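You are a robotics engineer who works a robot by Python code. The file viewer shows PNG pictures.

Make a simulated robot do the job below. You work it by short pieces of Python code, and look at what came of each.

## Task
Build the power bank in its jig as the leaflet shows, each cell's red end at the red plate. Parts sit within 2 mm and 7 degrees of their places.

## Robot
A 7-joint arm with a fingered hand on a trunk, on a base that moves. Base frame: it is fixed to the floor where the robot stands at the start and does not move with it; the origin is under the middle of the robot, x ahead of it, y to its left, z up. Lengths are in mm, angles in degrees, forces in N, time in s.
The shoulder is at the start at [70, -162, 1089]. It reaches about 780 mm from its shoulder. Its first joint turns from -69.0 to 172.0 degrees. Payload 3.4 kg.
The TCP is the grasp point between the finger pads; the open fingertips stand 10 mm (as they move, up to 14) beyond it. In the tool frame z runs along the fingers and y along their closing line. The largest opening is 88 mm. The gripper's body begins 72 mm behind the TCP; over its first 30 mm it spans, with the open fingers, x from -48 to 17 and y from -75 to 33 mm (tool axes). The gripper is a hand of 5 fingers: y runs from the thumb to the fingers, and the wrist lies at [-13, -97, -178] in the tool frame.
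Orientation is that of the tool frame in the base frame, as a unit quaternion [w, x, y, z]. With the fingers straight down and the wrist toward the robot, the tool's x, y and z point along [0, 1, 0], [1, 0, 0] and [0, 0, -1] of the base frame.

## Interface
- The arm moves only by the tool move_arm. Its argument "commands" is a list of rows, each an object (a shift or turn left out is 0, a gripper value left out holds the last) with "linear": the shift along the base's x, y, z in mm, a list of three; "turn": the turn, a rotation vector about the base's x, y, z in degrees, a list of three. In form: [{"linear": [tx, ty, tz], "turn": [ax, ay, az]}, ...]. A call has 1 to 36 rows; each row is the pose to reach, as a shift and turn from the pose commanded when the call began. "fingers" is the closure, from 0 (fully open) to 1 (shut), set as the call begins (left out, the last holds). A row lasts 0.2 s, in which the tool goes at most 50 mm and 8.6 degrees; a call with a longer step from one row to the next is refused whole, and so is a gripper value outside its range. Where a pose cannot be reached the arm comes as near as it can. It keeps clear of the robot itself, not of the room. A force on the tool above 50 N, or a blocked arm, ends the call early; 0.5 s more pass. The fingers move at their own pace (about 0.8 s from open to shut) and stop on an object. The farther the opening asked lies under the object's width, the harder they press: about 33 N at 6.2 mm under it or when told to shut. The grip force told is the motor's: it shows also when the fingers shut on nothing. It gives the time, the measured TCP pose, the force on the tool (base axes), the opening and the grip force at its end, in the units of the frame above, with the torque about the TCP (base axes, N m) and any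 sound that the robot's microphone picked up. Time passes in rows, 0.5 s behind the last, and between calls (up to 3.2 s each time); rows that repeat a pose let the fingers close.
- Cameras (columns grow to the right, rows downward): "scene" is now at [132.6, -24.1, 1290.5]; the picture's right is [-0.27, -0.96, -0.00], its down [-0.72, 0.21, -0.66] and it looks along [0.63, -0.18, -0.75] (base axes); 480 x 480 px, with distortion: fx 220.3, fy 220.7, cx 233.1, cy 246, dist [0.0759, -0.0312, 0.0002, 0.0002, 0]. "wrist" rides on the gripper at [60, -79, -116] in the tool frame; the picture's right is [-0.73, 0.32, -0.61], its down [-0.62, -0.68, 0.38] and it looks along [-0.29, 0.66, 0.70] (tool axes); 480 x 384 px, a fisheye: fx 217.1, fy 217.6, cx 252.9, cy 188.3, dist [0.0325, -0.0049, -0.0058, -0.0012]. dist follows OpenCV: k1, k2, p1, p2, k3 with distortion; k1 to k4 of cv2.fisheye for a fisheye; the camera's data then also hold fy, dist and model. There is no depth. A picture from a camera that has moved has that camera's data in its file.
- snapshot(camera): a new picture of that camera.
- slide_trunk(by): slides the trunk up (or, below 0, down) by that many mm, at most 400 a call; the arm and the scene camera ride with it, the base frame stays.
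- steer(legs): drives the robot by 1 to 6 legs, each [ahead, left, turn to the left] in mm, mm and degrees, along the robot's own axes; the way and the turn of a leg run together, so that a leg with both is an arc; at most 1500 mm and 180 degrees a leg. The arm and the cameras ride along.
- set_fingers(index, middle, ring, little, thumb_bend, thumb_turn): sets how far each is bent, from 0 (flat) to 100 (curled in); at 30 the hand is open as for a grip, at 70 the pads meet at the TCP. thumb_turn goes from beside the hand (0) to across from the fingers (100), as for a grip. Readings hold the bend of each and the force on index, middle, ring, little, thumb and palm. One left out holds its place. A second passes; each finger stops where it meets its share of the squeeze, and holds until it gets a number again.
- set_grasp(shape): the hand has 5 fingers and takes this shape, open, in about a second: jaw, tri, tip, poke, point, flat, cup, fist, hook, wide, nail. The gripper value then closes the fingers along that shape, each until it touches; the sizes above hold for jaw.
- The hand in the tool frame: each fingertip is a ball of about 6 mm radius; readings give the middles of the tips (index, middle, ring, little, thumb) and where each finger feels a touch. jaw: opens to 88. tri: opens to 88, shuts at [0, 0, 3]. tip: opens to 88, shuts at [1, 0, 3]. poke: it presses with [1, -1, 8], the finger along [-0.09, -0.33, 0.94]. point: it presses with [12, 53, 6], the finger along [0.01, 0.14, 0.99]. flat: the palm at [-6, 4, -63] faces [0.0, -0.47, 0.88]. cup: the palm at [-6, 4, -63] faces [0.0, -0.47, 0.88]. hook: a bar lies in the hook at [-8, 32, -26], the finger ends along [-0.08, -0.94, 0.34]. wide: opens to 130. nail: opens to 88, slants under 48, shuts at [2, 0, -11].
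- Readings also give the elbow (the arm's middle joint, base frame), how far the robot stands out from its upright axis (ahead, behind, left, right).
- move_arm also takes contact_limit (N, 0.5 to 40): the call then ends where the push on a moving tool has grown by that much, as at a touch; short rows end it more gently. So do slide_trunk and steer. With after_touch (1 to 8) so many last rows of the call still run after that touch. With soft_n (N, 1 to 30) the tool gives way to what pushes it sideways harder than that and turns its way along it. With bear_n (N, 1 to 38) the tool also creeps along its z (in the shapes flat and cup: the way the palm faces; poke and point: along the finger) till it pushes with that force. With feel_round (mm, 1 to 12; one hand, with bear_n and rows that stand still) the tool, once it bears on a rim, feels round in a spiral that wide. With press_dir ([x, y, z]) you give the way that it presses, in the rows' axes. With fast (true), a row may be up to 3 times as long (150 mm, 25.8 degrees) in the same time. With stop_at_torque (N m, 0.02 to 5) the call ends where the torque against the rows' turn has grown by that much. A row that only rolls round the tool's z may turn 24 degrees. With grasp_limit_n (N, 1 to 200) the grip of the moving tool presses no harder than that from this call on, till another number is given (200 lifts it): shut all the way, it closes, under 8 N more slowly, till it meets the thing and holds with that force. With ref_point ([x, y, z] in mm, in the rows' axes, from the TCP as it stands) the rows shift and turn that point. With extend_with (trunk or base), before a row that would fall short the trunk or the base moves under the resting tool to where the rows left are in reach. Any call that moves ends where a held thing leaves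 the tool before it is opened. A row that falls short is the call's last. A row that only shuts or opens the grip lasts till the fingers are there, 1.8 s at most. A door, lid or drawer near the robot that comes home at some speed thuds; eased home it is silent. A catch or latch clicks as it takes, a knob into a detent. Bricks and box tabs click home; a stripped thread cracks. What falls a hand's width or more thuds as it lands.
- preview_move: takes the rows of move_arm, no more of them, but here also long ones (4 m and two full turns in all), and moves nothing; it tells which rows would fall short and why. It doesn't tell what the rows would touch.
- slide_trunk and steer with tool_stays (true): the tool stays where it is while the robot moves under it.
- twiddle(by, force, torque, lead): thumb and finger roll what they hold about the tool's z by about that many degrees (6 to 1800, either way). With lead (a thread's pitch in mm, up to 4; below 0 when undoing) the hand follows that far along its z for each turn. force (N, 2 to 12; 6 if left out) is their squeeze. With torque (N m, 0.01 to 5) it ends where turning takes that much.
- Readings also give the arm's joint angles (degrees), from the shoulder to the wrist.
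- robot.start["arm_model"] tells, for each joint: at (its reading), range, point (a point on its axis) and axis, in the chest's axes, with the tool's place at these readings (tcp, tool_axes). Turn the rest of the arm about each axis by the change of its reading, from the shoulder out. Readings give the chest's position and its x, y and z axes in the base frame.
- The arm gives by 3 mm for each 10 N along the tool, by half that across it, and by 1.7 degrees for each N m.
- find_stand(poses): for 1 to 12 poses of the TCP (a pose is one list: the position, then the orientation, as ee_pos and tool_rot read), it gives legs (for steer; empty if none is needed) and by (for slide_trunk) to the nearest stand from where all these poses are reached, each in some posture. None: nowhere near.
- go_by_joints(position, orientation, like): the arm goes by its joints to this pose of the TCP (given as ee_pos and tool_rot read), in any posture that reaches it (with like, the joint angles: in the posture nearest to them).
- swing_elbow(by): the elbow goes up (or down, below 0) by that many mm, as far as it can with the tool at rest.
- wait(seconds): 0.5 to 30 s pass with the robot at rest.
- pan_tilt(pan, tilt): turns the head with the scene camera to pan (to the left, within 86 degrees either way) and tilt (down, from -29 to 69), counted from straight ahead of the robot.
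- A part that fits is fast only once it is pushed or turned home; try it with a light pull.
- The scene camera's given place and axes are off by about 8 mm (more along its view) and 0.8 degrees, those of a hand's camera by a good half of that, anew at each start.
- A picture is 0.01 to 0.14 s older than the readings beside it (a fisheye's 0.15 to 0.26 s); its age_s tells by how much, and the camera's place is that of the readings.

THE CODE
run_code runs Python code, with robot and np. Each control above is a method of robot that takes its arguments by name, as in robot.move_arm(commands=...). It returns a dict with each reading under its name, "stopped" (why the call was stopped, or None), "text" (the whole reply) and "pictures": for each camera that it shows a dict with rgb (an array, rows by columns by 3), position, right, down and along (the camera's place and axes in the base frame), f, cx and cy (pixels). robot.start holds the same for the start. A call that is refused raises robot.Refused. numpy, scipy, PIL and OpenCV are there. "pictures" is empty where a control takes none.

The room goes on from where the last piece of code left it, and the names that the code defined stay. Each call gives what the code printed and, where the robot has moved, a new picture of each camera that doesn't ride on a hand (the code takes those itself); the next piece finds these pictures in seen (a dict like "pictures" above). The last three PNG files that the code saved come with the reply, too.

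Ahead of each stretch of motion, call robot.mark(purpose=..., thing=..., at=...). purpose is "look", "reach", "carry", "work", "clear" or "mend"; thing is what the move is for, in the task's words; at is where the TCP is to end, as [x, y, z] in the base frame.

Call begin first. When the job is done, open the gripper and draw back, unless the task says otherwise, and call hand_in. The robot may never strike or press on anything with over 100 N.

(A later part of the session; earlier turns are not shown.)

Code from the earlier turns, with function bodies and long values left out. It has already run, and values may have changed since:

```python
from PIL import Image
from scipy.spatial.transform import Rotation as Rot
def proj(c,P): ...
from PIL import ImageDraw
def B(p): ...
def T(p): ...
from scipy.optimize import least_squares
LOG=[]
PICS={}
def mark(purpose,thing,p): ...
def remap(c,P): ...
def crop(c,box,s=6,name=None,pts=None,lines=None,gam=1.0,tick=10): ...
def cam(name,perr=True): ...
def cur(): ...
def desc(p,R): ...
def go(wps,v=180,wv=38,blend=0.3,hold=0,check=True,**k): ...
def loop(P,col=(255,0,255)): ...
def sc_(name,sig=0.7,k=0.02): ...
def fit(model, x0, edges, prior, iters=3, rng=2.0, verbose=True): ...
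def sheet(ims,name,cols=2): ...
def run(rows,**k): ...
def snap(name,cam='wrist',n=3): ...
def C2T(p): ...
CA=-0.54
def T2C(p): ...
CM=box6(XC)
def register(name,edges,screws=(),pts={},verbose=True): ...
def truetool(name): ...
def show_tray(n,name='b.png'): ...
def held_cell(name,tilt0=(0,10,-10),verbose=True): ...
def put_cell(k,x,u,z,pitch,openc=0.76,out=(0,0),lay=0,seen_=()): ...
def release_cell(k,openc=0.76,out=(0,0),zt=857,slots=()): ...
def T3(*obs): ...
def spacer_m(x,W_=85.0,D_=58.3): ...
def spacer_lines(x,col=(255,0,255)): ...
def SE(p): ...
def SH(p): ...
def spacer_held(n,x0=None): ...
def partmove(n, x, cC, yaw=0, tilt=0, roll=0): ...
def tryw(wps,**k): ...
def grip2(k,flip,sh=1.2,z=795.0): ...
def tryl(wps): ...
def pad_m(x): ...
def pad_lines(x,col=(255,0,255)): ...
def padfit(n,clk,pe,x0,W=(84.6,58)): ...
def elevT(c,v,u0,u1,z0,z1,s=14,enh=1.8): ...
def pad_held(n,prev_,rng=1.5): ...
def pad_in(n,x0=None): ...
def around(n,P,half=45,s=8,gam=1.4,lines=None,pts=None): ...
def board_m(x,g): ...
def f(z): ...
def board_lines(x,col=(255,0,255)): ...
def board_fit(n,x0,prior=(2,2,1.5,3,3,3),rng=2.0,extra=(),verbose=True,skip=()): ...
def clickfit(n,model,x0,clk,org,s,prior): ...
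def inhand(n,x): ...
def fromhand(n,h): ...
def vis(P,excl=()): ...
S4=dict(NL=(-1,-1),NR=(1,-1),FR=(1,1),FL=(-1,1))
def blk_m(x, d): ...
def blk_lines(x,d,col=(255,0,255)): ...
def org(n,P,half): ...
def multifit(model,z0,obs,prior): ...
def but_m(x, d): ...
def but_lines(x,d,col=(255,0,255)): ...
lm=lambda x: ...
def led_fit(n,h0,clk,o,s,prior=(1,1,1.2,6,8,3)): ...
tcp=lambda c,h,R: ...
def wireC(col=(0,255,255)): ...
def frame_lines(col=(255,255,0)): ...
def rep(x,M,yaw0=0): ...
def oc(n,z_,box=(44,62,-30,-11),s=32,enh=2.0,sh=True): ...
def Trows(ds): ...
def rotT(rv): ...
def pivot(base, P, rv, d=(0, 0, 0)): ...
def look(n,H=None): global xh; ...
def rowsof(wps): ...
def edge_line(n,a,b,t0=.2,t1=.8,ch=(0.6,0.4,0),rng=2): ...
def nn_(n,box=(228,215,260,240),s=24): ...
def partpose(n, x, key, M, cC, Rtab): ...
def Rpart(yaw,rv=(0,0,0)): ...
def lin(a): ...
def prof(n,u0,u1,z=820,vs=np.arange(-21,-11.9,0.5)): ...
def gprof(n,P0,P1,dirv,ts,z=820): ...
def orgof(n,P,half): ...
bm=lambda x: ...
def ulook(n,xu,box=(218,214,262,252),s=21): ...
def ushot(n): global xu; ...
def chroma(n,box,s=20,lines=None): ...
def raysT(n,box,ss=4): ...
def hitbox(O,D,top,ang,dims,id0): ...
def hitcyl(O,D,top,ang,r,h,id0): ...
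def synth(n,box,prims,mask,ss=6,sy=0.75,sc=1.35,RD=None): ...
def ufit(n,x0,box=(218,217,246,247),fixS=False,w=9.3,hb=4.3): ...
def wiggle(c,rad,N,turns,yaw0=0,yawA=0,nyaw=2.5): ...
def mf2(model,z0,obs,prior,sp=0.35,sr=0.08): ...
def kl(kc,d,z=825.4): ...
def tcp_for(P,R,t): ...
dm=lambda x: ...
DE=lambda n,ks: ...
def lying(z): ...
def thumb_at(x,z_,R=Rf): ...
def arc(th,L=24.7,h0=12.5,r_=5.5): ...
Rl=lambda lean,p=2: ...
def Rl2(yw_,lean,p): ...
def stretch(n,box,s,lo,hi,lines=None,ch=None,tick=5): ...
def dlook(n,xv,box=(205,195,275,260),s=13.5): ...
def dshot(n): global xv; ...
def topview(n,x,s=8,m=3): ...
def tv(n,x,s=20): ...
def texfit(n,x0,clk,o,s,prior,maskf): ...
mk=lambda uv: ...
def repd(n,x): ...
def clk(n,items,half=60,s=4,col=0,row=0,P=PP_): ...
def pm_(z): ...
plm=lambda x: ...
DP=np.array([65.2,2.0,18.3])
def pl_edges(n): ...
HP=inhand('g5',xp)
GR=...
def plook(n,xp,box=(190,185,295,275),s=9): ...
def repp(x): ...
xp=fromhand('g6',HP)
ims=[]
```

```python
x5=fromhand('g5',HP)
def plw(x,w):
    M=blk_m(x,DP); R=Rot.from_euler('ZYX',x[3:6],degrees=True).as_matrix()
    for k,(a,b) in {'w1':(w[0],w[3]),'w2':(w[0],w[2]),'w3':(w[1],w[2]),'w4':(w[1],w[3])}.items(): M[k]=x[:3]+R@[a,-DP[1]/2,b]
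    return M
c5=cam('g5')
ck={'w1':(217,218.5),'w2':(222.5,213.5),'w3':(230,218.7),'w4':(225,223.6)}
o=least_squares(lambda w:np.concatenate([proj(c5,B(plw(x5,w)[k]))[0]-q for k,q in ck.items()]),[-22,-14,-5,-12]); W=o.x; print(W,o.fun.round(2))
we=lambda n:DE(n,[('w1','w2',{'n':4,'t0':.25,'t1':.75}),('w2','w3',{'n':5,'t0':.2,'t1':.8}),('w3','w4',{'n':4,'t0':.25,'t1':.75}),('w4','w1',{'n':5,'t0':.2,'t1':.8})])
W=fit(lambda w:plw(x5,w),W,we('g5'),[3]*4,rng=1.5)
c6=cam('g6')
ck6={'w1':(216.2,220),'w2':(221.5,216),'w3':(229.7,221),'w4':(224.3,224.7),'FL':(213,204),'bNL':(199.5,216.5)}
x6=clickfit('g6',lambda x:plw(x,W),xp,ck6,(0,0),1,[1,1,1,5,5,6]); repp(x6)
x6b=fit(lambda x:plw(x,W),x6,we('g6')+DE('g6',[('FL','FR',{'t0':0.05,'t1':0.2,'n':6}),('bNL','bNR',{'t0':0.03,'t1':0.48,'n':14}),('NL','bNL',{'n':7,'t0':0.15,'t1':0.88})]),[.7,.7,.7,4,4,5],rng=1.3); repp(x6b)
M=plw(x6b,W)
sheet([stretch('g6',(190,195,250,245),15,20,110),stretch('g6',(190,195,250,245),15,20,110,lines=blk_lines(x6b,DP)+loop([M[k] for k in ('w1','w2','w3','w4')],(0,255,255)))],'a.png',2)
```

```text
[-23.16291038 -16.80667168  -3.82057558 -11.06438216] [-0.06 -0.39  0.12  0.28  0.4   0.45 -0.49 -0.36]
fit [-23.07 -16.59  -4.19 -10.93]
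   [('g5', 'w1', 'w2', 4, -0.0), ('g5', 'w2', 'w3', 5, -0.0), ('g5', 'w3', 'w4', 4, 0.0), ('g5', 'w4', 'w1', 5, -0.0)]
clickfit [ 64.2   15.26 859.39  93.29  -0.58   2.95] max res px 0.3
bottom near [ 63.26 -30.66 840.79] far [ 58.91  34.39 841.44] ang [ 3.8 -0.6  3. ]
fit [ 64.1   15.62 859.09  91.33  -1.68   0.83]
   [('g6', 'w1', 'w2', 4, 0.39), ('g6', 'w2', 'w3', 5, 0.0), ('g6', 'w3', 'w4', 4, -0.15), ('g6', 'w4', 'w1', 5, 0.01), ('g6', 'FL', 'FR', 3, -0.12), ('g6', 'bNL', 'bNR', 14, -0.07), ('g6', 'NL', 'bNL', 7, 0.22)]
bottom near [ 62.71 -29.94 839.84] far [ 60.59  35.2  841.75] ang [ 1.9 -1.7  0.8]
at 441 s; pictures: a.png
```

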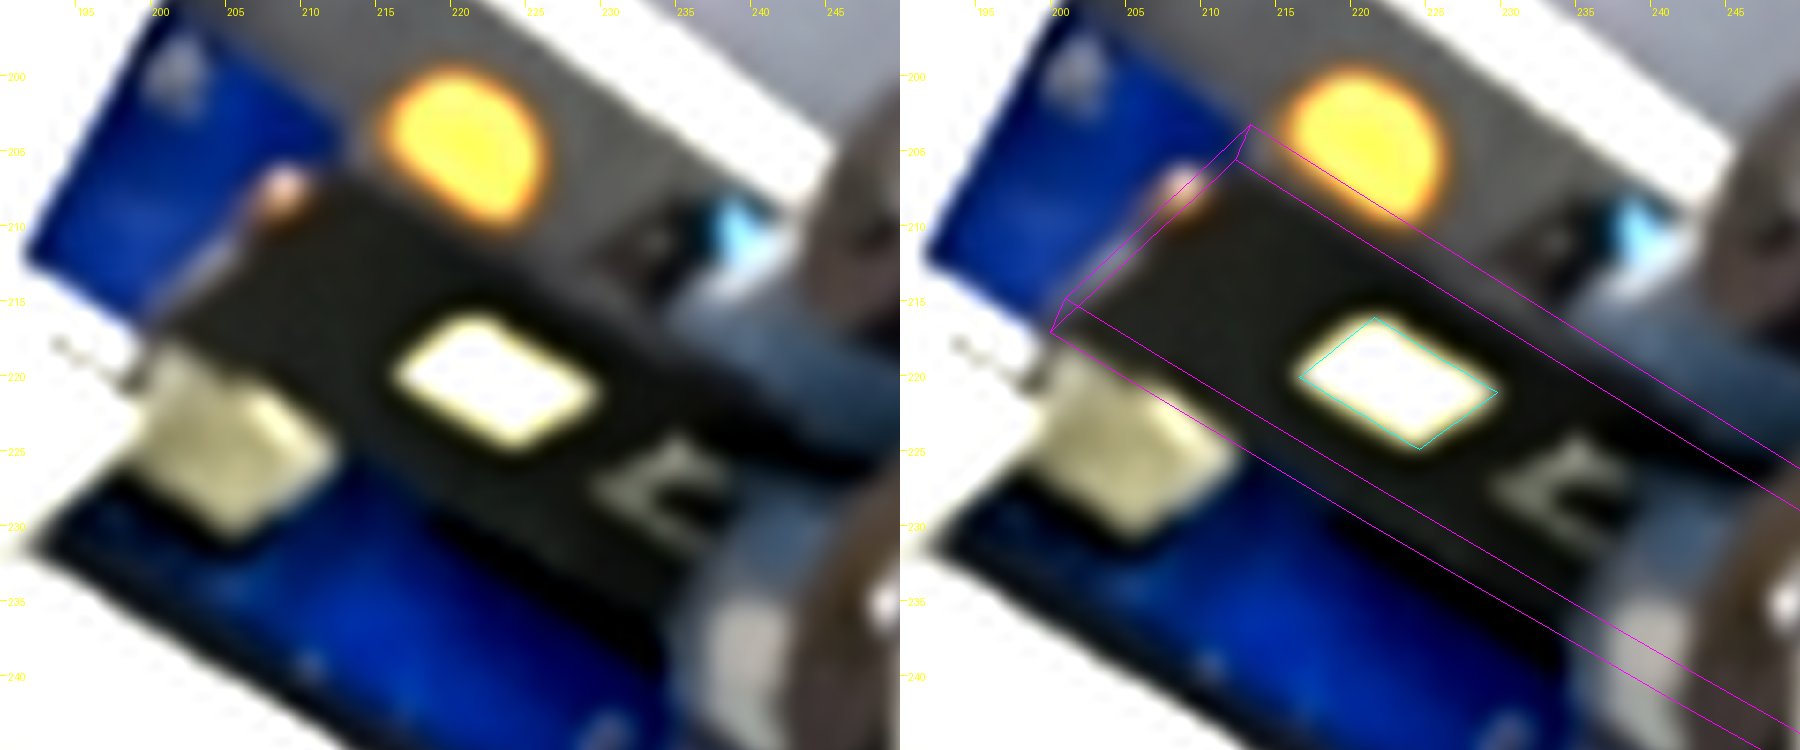

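```python
snap('sg6','scene',n=8)
c=sc_('sg6'); print(T(c['position']))
sheet([around('sg6',[62,14,845],30,15,gam=1.3),around('sg6',[62,14,845],30,15,gam=1.3,lines=blk_lines(x6,DP)+loop([C2T([a*67,b*39,836.5]) for a,b in S4.values()],(0,255,255)))],'a.png',2)
```

```text
[-136.86112262 -215.09556323 1551.96407057]
at 441 s; pictures: a.png
```

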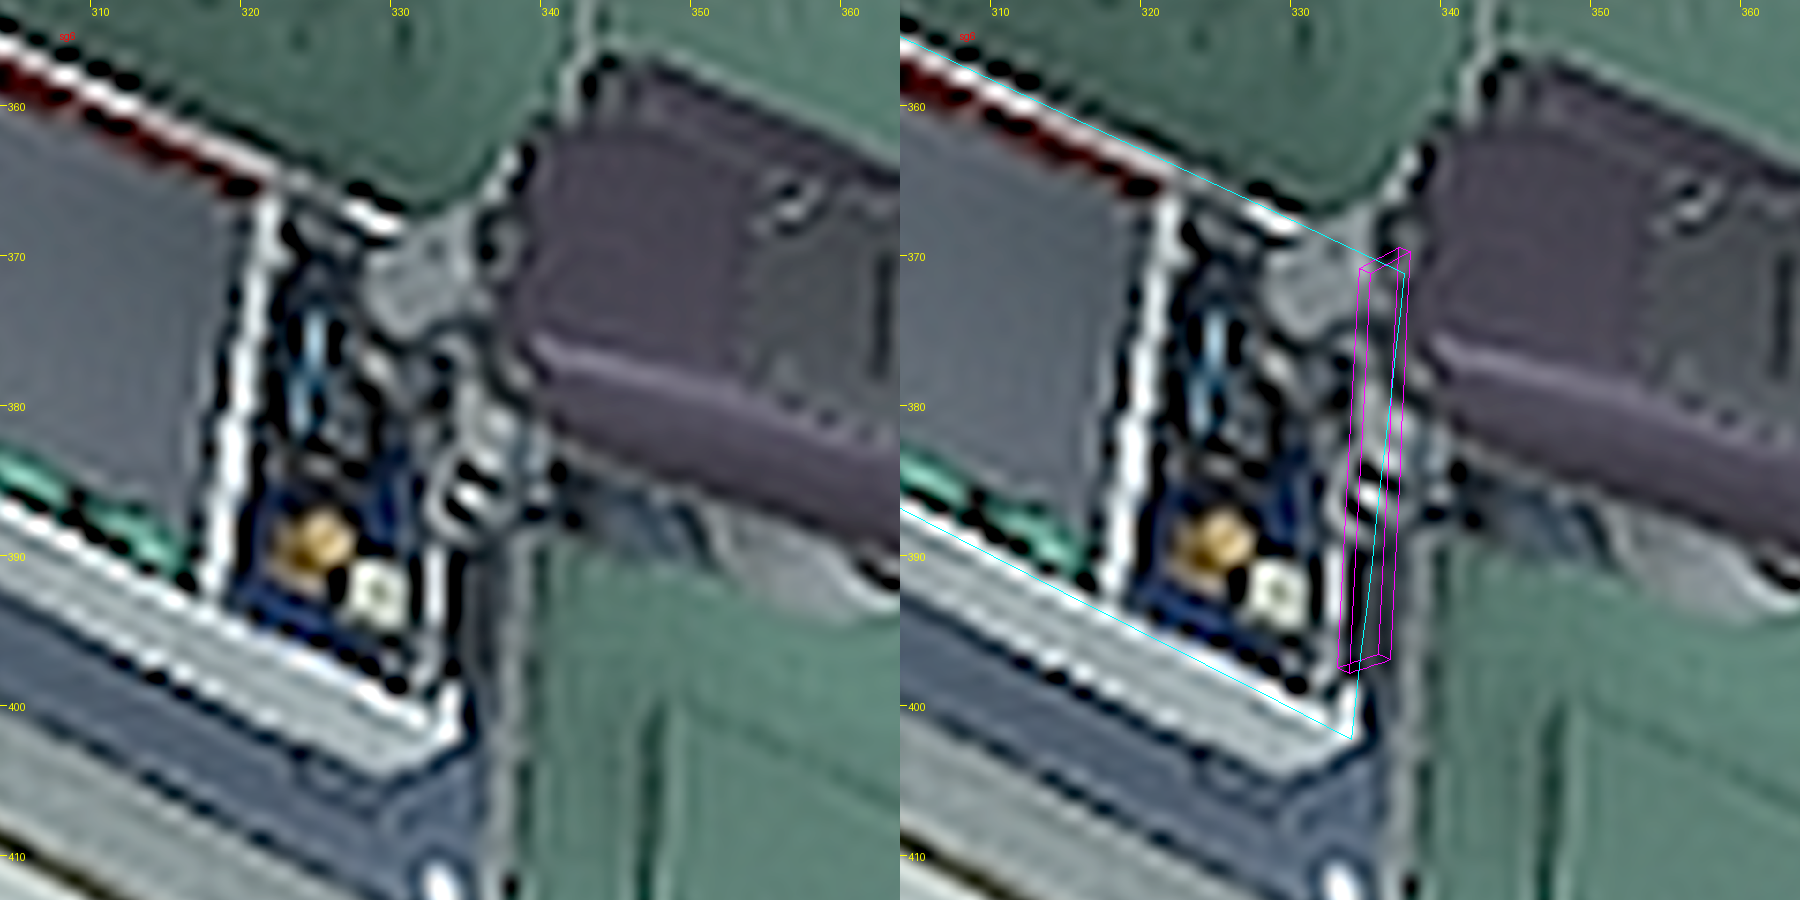

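```python
def facepts(x,a,b):
    R=Rot.from_euler('ZYX',x[3:6],degrees=True).as_matrix()
    return x[:3]+np.stack([a,np.full_like(a,-DP[1]/2),b],-1)@R.T
def face(n,x,a0=-38,a1=8,b0=-24,b1=6,s=12):
    a,b=np.meshgrid(np.arange(a0,a1,1/s),np.arange(b1,b0,-1/s))
    c=dict(cam(n)); raw=PICS[n]['raw']; c['rgb']=np.clip((raw-10)/(120-10)*255,0,255).astype(np.uint8)
    im=Image.fromarray(remap(c,B(facepts(x,a,b)))); d=ImageDraw.Draw(im)
    f=lambda a,b:((a-a0)*s,(b1-b)*s)
    d.line([f(8,0),f(-DP[0]/2,0),f(-DP[0]/2,-DP[2]),f(8,-DP[2])],fill=(255,0,255))
    d.line([f(W[0],W[2]),f(W[1],W[2]),f(W[1],W[3]),f(W[0],W[3]),f(W[0],W[2])],fill=(0,255,255))
    for aa in (-12,-6): d.line([f(aa,0),f(aa,-18)],fill=(255,255,0))
    for bb in (-5,-11): d.line([f(-14,bb),f(0,bb)],fill=(255,255,0))
    return im
sheet([face('g5',x5,s=16),face('g6',x6,s=16),face('g6',x6b,s=16),face('g4',fromhand('g4',HP),s=16)],'a.png',2)
```

```text
at 441 s; pictures: a.png
```

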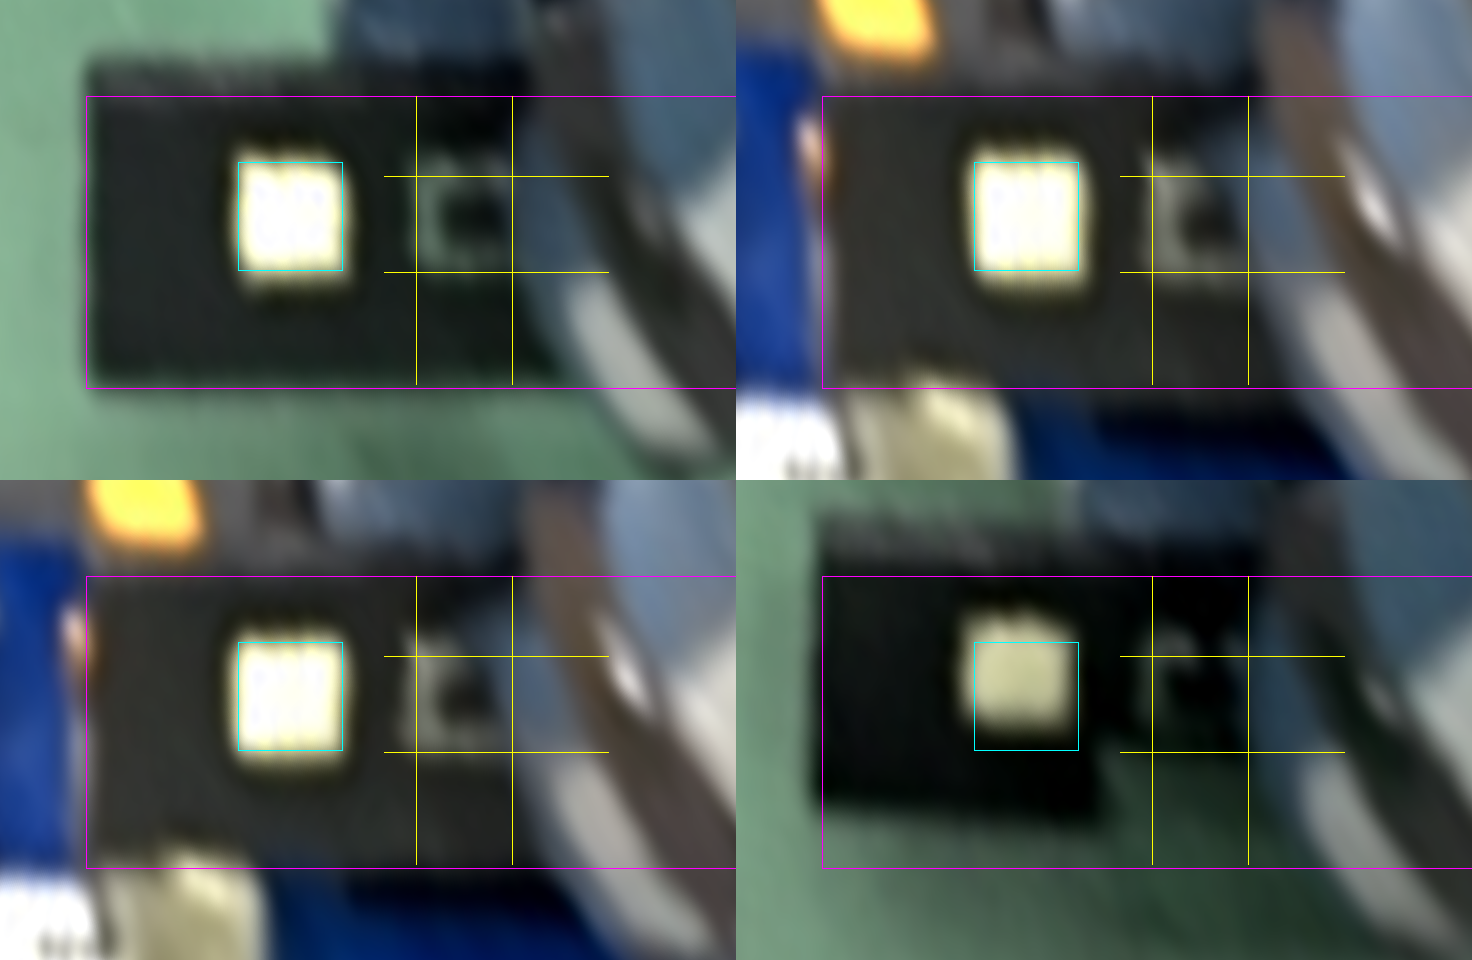

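```python
xp=0.8*x6+0.2*x6b; HP=inhand('g6',xp)
tp,tR=partpose('g6',xp,'b',plm(xp),(62.0,0,835.7),Rpart(90)); print(desc(B(tp),tR))
mark('carry','port plate',tp)
p0,_=cur()
r=go([(tp+[0,0,3],tR),(tp,tR)],v=20,wv=12,hold=1,contact_limit=2.5)
snap('g7'); register('g7',GR,('sNR','sNL','sFR'))
xp=fromhand('g7',HP); repp(xp)
plook('g7',xp,box=(180,170,305,285),s=7)
```

```text
[ 63.3   9.7 851.6] yaw 82.9 p -4.6 r 1.5
t 442.3 [ 62.2  12.2 852.4] yaw 82.9 p -4.3 r 1.6 F [-0.5 -0.3 -0.1] gap 0.0 gf 8.0 ff [4.6, 3.4, 0.0, 0.0, 7.8, 0.0] q [-18, 79, -61, 98, 52, 21, -10]
    touch: [[8.4, -1.2, 3.0], [-7.0, 0.6, 3.1], -, -, [-0.3, -2.5, 3.1]]
g7 cam-implied tool [ 62.   10.4 851.5] yaw 82.9 p -4.3 r 1.6 | cmd [ 63.3   9.7 851.6] yaw 82.9 p -4.6 r 1.5
g7 reg [-0.5   0.51  0.06  0.01  0.05 -0.15] ['sNR', 'sNL', 'sFR'] n 56 rms 0.22 tool [ 62.6  11.1 851.3] yaw 82.8 p -4.3 r 1.7
bottom near [ 61.35 -34.03 834.36] far [ 61.42  31.17 834.54] ang [-0.1 -0.2 -0.1]
at 442 s; pictures: scene, a.png
```

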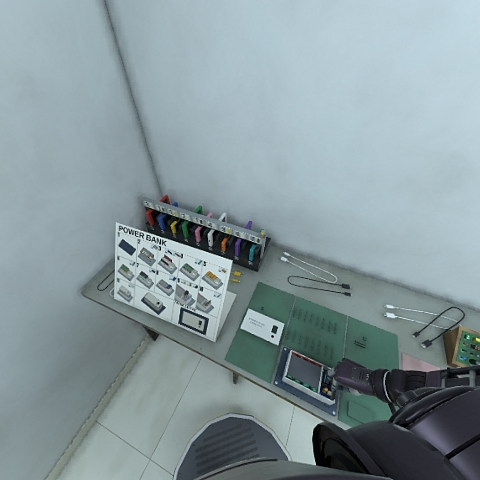

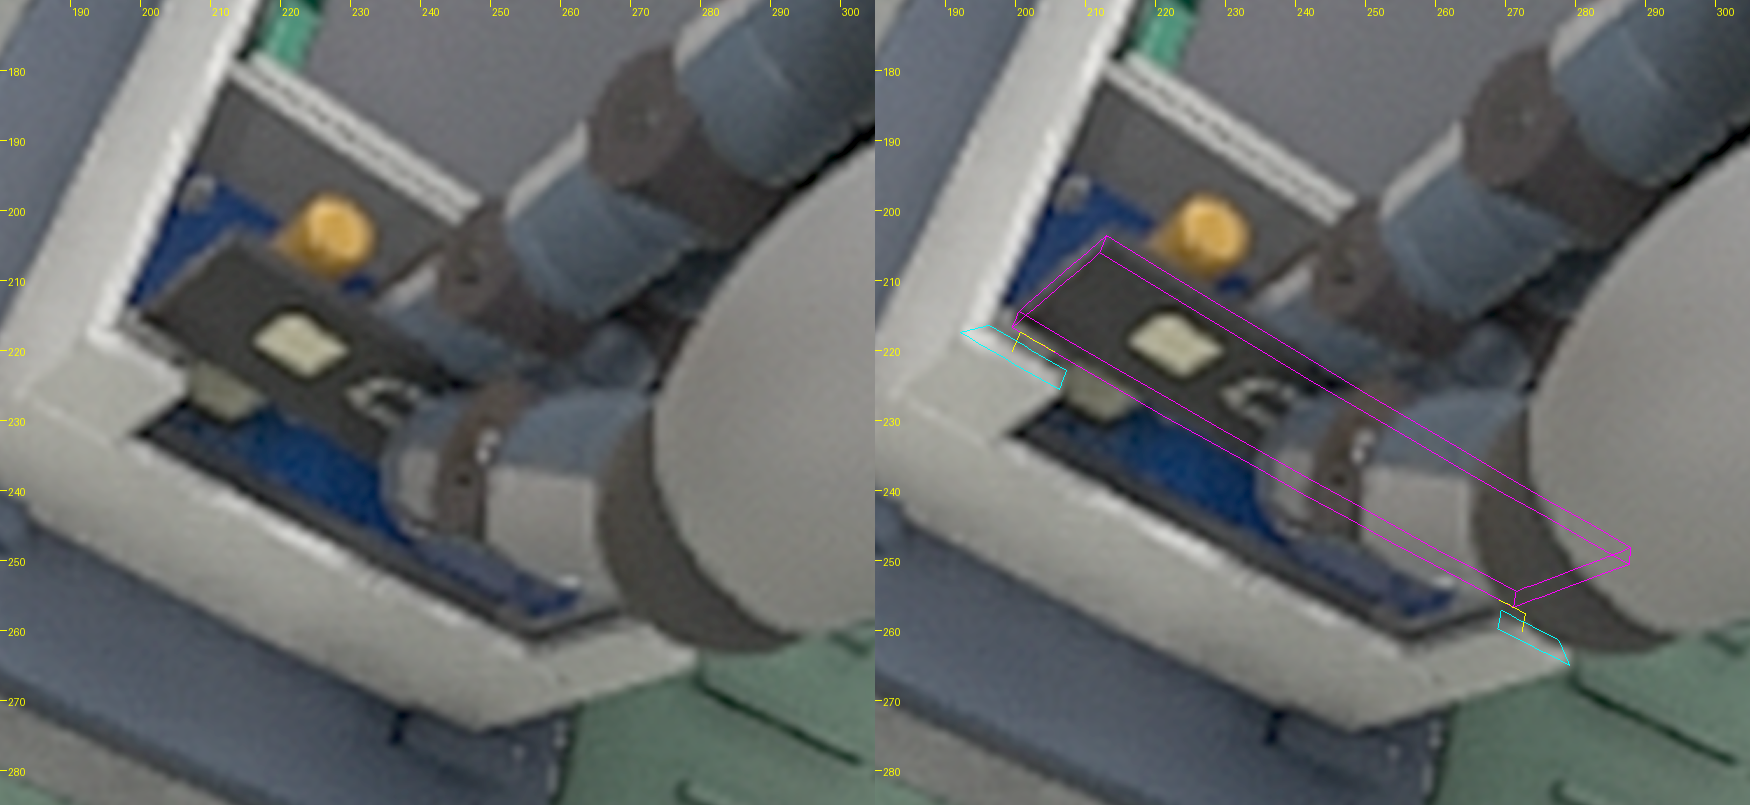

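```python
def pfit(n,x0,prior=[.5,.5,.5,2,2,3],extra=None):
    E=we(n)+DE(n,extra if extra is not None else [('FL','FR',{'t0':0.02,'t1':0.07,'n':3}),('bNL','bNR',{'t0':0.13,'t1':0.46,'n':14}),('NL','bNL',{'n':7,'t0':0.15,'t1':0.88})])
    x=fit(lambda x:plw(x,W),x0,E,prior,rng=1.4); repp(x); return x
x7=pfit('g7',xp)
def chl():
    ch=[]
    for sg in (-1,1): ch+=loop([C2T([62.35,sg*29.2,834.4]),C2T([62.35,sg*33.1,834.4]),C2T([64.7,sg*33.1,834.4])],(255,255,0))[:2]+loop([C2T([64.7,sg*28,836.5]),C2T([64.7,sg*36.7,836.5]),C2T([67,sg*39,836.5]),C2T([67,sg*28,836.5])],(0,255,255))
    return ch
def pv(n,x,box=(188,195,248,245),s=15,lo=20,hi=170):
    M=plw(x,W)
    sheet([stretch(n,box,s,lo,hi),stretch(n,box,s,lo,hi,lines=blk_lines(x,DP)+chl()+loop([M[k] for k in ('w1','w2','w3','w4')],(0,255,255)))],'a.png',2)
pv('g7',x7)
sheet([face('g5',x5,s=16),face('g7',x7,s=16)],'b.png',2)
```

```text
fit [ 62.89  12.04 852.64  88.14   0.74  -3.03]
   [('g7', 'w1', 'w2', 4, 0.46), ('g7', 'w2', 'w3', 5, -0.01), ('g7', 'w3', 'w4', 4, -0.51), ('g7', 'w4', 'w1', 5, -0.1), ('g7', 'FL', 'FR', 2, 0.09), ('g7', 'bNL', 'bNR', 10, 0.07), ('g7', 'NL', 'bNL', 7, 0.44)]
bottom near [ 60.97 -34.34 834.79] far [ 62.47  30.84 833.95] ang [-1.3  0.7 -3. ]
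at 442 s; pictures: a.png, b.png
```

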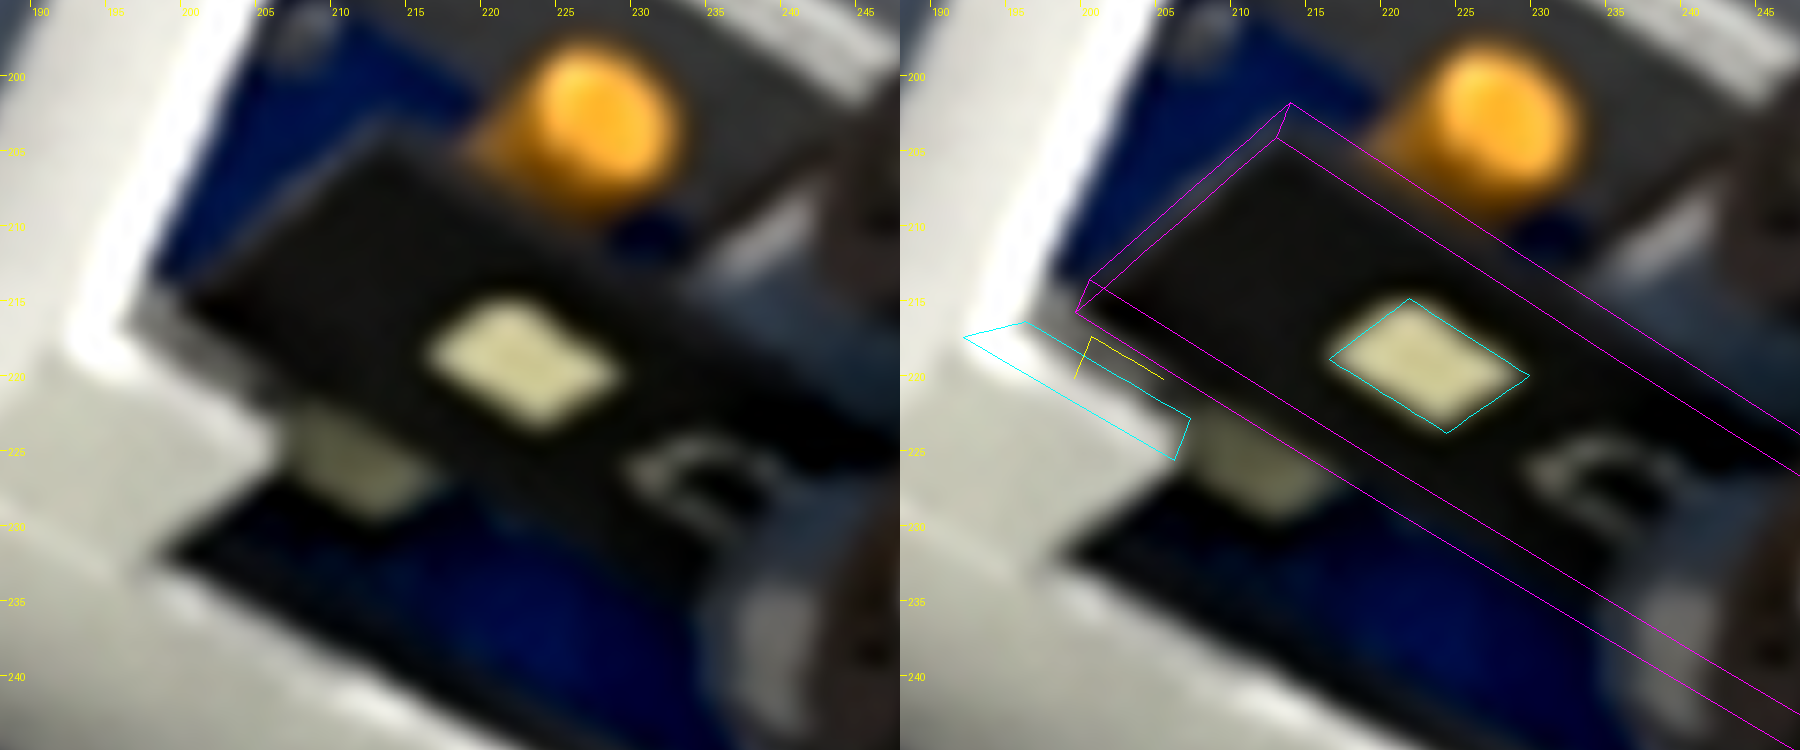

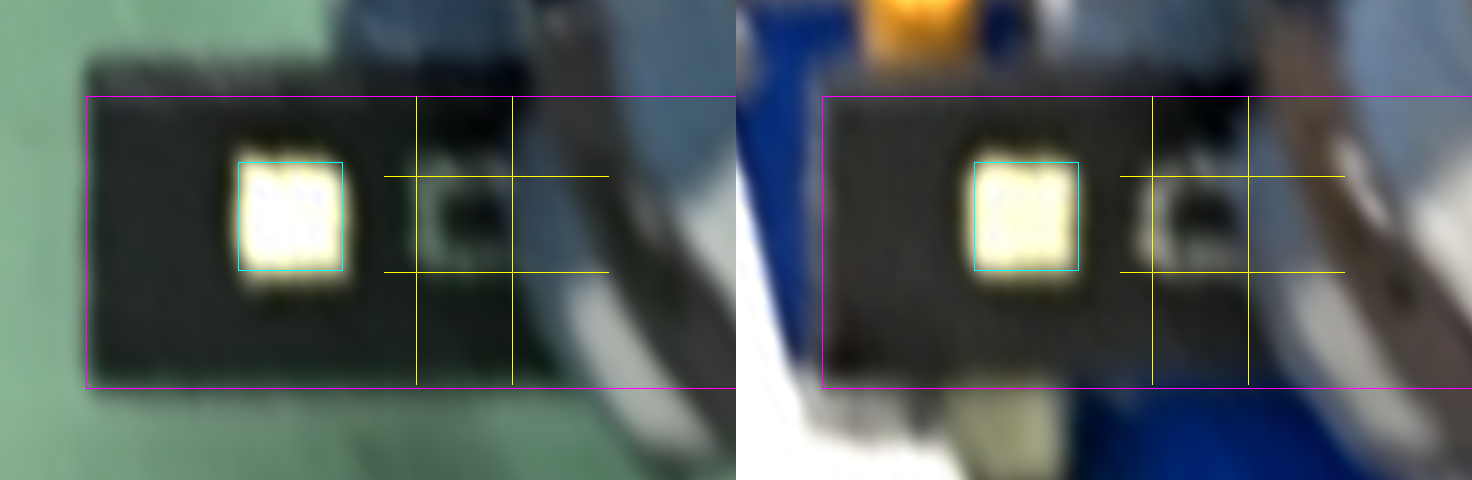

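```python
xp=0.5*(x7+xp); HP=inhand('g7',xp)
p0,R_=cur(); mark('carry','port plate',T(p0)+[2.5,1.5,0.6])
r=run(Trows([(0.6,0.5,0.6),(1.6,1.2,0.7),(2.5,1.5,0.7),(2.5,1.5,0.7)]),contact_limit=2.5)
snap('g8'); register('g8',GR,('sNR','sNL','sFR'))
xp=fromhand('g8',HP); repp(xp)
x8=pfit('g8',xp); pv('g8',x8)
```

```text
t 443.3 [ 65.1  11.9 853.6] yaw 82.9 p -4.3 r 1.6 F [-0.9  0.  -0.3] gap 0.0 gf 7.7 ff [4.5, 3.4, 0.1, 0.1, 7.9, 0.0] q [-18, 80, -61, 98, 52, 22, -9]
    touch: [[7.1, -1.2, 2.9], [-7.9, 1.0, 3.2], -, -, [1.7, -2.1, 2.3]]
g8 cam-implied tool [ 64.4  11.6 852.3] yaw 82.8 p -4.3 r 1.7 | cmd [ 65.8  11.2 852.3] yaw 82.9 p -4.6 r 1.5
g8 reg [ 0.16  0.26  1.32  0.01  0.   -0.09] ['sNR', 'sNL', 'sFR'] n 56 rms 0.21 tool [ 64.2  12.4 852.1] yaw 82.8 p -4.4 r 1.7
bottom near [ 62.7  -32.78 835.32] far [ 63.51  32.41 835.04] ang [-0.7  0.2 -1.6]
fit [ 64.31  13.26 853.35  88.68   1.82  -3.14]
   [('g8', 'w1', 'w2', 4, 0.4), ('g8', 'w2', 'w3', 5, 0.09), ('g8', 'w3', 'w4', 4, -0.34), ('g8', 'w4', 'w1', 5, -0.05), ('g8', 'FL', 'FR', 2, -0.14), ('g8', 'bNL', 'bNR', 9, 0.04), ('g8', 'NL', 'bNL', 7, 0.48)]
bottom near [ 62.72 -33.43 836.12] far [ 63.61  31.73 834.05] ang [-0.8  1.8 -3.1]
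at 443 s; pictures: scene, a.png
```

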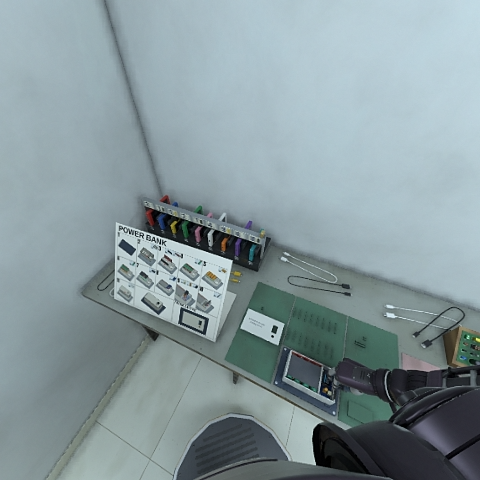

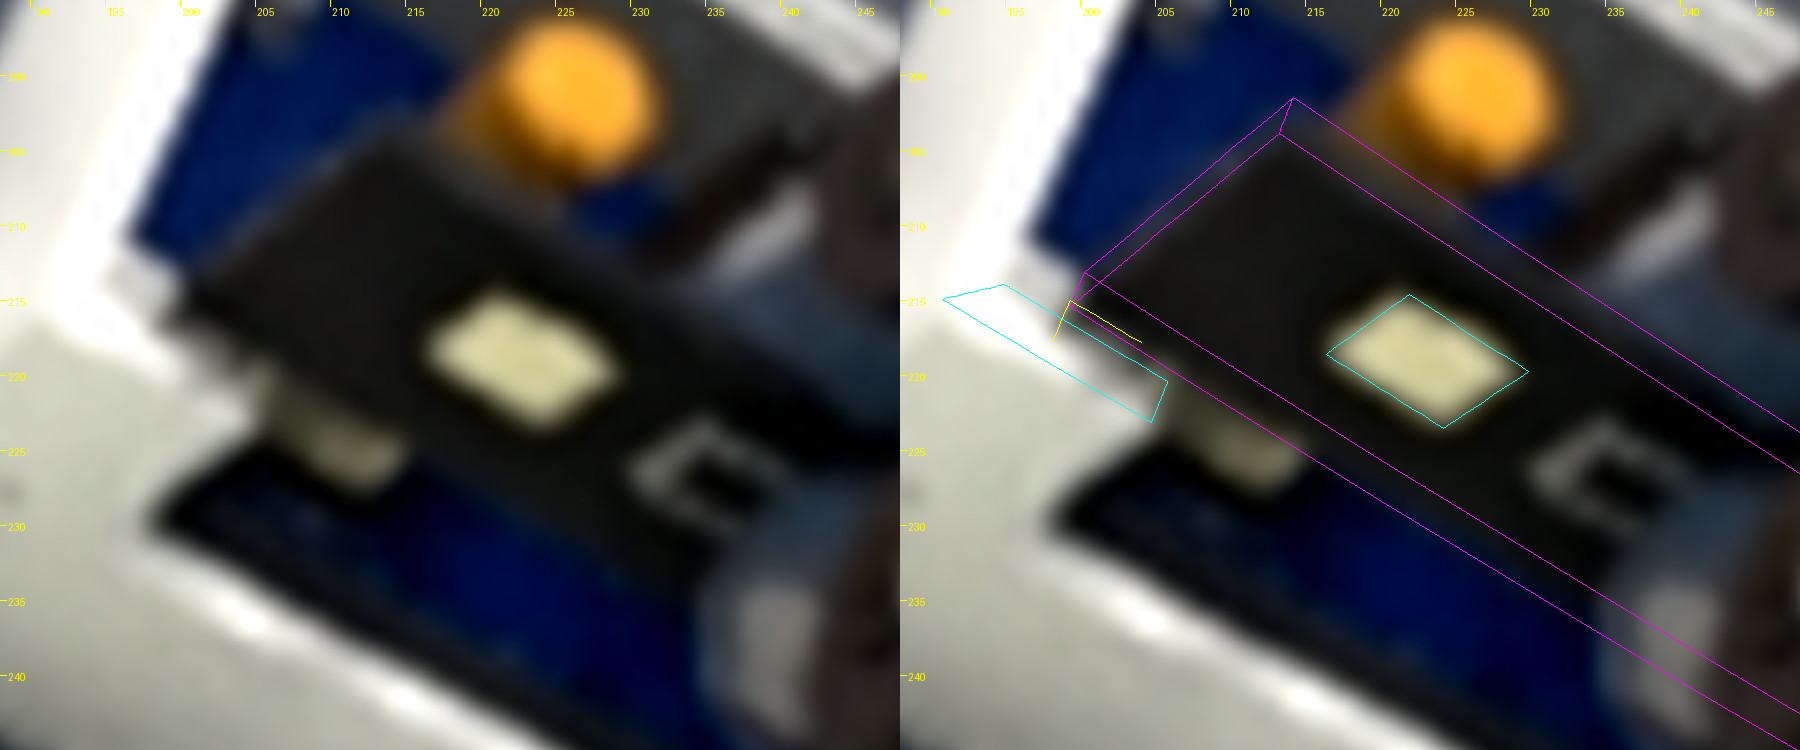

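```python
xp=0.5*(x8+xp); HP=inhand('g8',xp)
p0,R_=cur(); mark('carry','port plate',T(p0)+[0.8,0.4,-4])
r=run(Trows([(0.7,0.4,-0.2),(0.9,0.4,-0.8),(0.9,0.4,-1.4),(0.9,0.4,-2.0),(0.9,0.4,-2.6),(0.8,0.4,-3.3),(0.8,0.4,-4.0),(0.8,0.4,-4.0)]),contact_limit=2.0)
snap('g9'); register('g9',GR,('sNR','sNL','sFR'))
xp=fromhand('g9',HP); repp(xp)
x9=pfit('g9',xp); pv('g9',x9)
```

```text
t 445.6 [ 64.9  12.8 850.8] yaw 83.0 p -4.3 r 1.7 F [0.2 1.  1.4] gap 0.0 gf 8.0 ff [4.5, 3.9, 0.0, 0.0, 8.3, 0.1] q [-18, 79, -62, 97, 51, 22, -8]
    touch: [[7.8, -1.2, 3.2], [-7.7, 0.7, 3.0], -, -, [0.4, -2.4, 2.9]]
    stopped in row 8: the force on the tool changed by as much as was asked; the commanded pose now lies on the row's line, as far along as the tool got
    cmd [ 66.7  11.6 849.9] yaw 82.9 p -4.6 r 1.5
g9 cam-implied tool [ 65.4  11.6 850.1] yaw 82.9 p -4.2 r 1.7 | cmd [ 66.7  11.6 849.9] yaw 82.9 p -4.6 r 1.5
g9 reg [ 0.31  0.99  0.62  0.04 -0.04 -0.14] ['sNR', 'sNL', 'sFR'] n 56 rms 0.26 tool [ 65.6  13.3 849.8] yaw 82.8 p -4.3 r 1.8
bottom near [ 64.1  -32.29 833.49] far [ 64.93  32.89 832.21] ang [-0.7  1.1 -2.4]
fit [ 65.31  14.18 851.43  91.27   6.65  -5.79]
   [('g9', 'w1', 'w2', 4, 0.09), ('g9', 'w2', 'w3', 5, 0.2), ('g9', 'w3', 'w4', 4, -0.05), ('g9', 'w4', 'w1', 5, -0.5), ('g9', 'FL', 'FR', 3, -0.24), ('g9', 'bNL', 'bNR', 7, -0.48), ('g9', 'NL', 'bNL', 7, 0.15)]
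bottom near [ 66.09 -33.74 837.12] far [ 64.04  30.99 829.57] ang [ 1.8  6.7 -5.8]
at 446 s; pictures: scene, a.png
```

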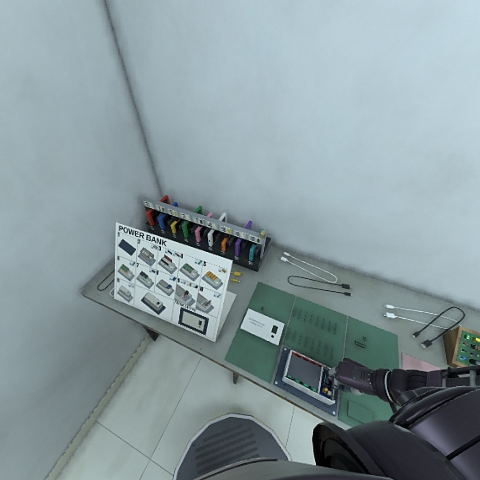

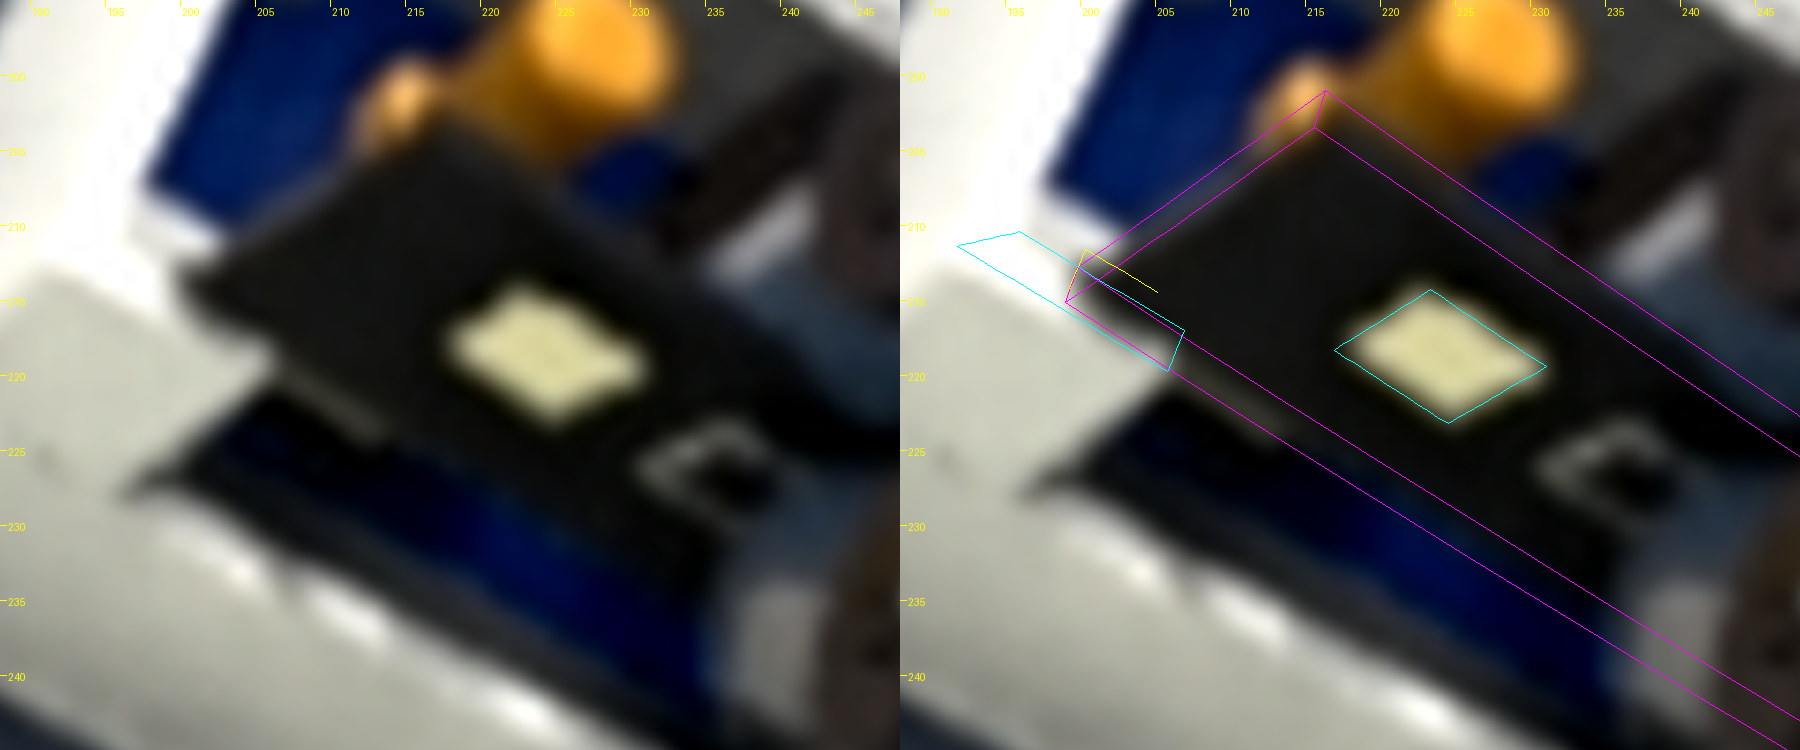

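```python
c9=cam('g9')
def bp(n,uv,z):
    c=cam(n); o=least_squares(lambda q:proj(c,B(C2T([q[0],q[1],z])))[0]-np.array(uv),[60,0]); return o.x.round(2)
for uv in [(199.6,214.8),(201,216.3),(206,218.2),(206.3,218.8),(199.6,212.3)]: print(uv,bp('g9',uv,836.5))
sheet([stretch('g9',(188,203,218,233),30,20,230,tick=2),stretch('g8',(188,203,218,233),30,20,230,tick=2),stretch('g7',(188,203,218,233),30,20,230,tick=2),stretch('g6',(183,203,213,233),30,20,230,tick=2)],'a.png',2)
sheet([face('g5',x5,s=16),face('g9',x9,s=16),face('g8',x8,s=16),face('g7',x7,s=16)],'b.png',2)
crop(sc_('g9'),(180,170,305,285),10,gam=1.5,name='c.png',lines=blk_lines(x9,DP)+chl());
```

```text
(199.6, 214.8) [ 66.15 -33.27]
(201, 216.3) [ 66.6 -32. ]
(206, 218.2) [ 65.88 -28.31]
(206.3, 218.8) [ 66.17 -27.96]
(199.6, 212.3) [ 64.48 -33.94]
at 446 s; pictures: a.png, b.png, c.png
```

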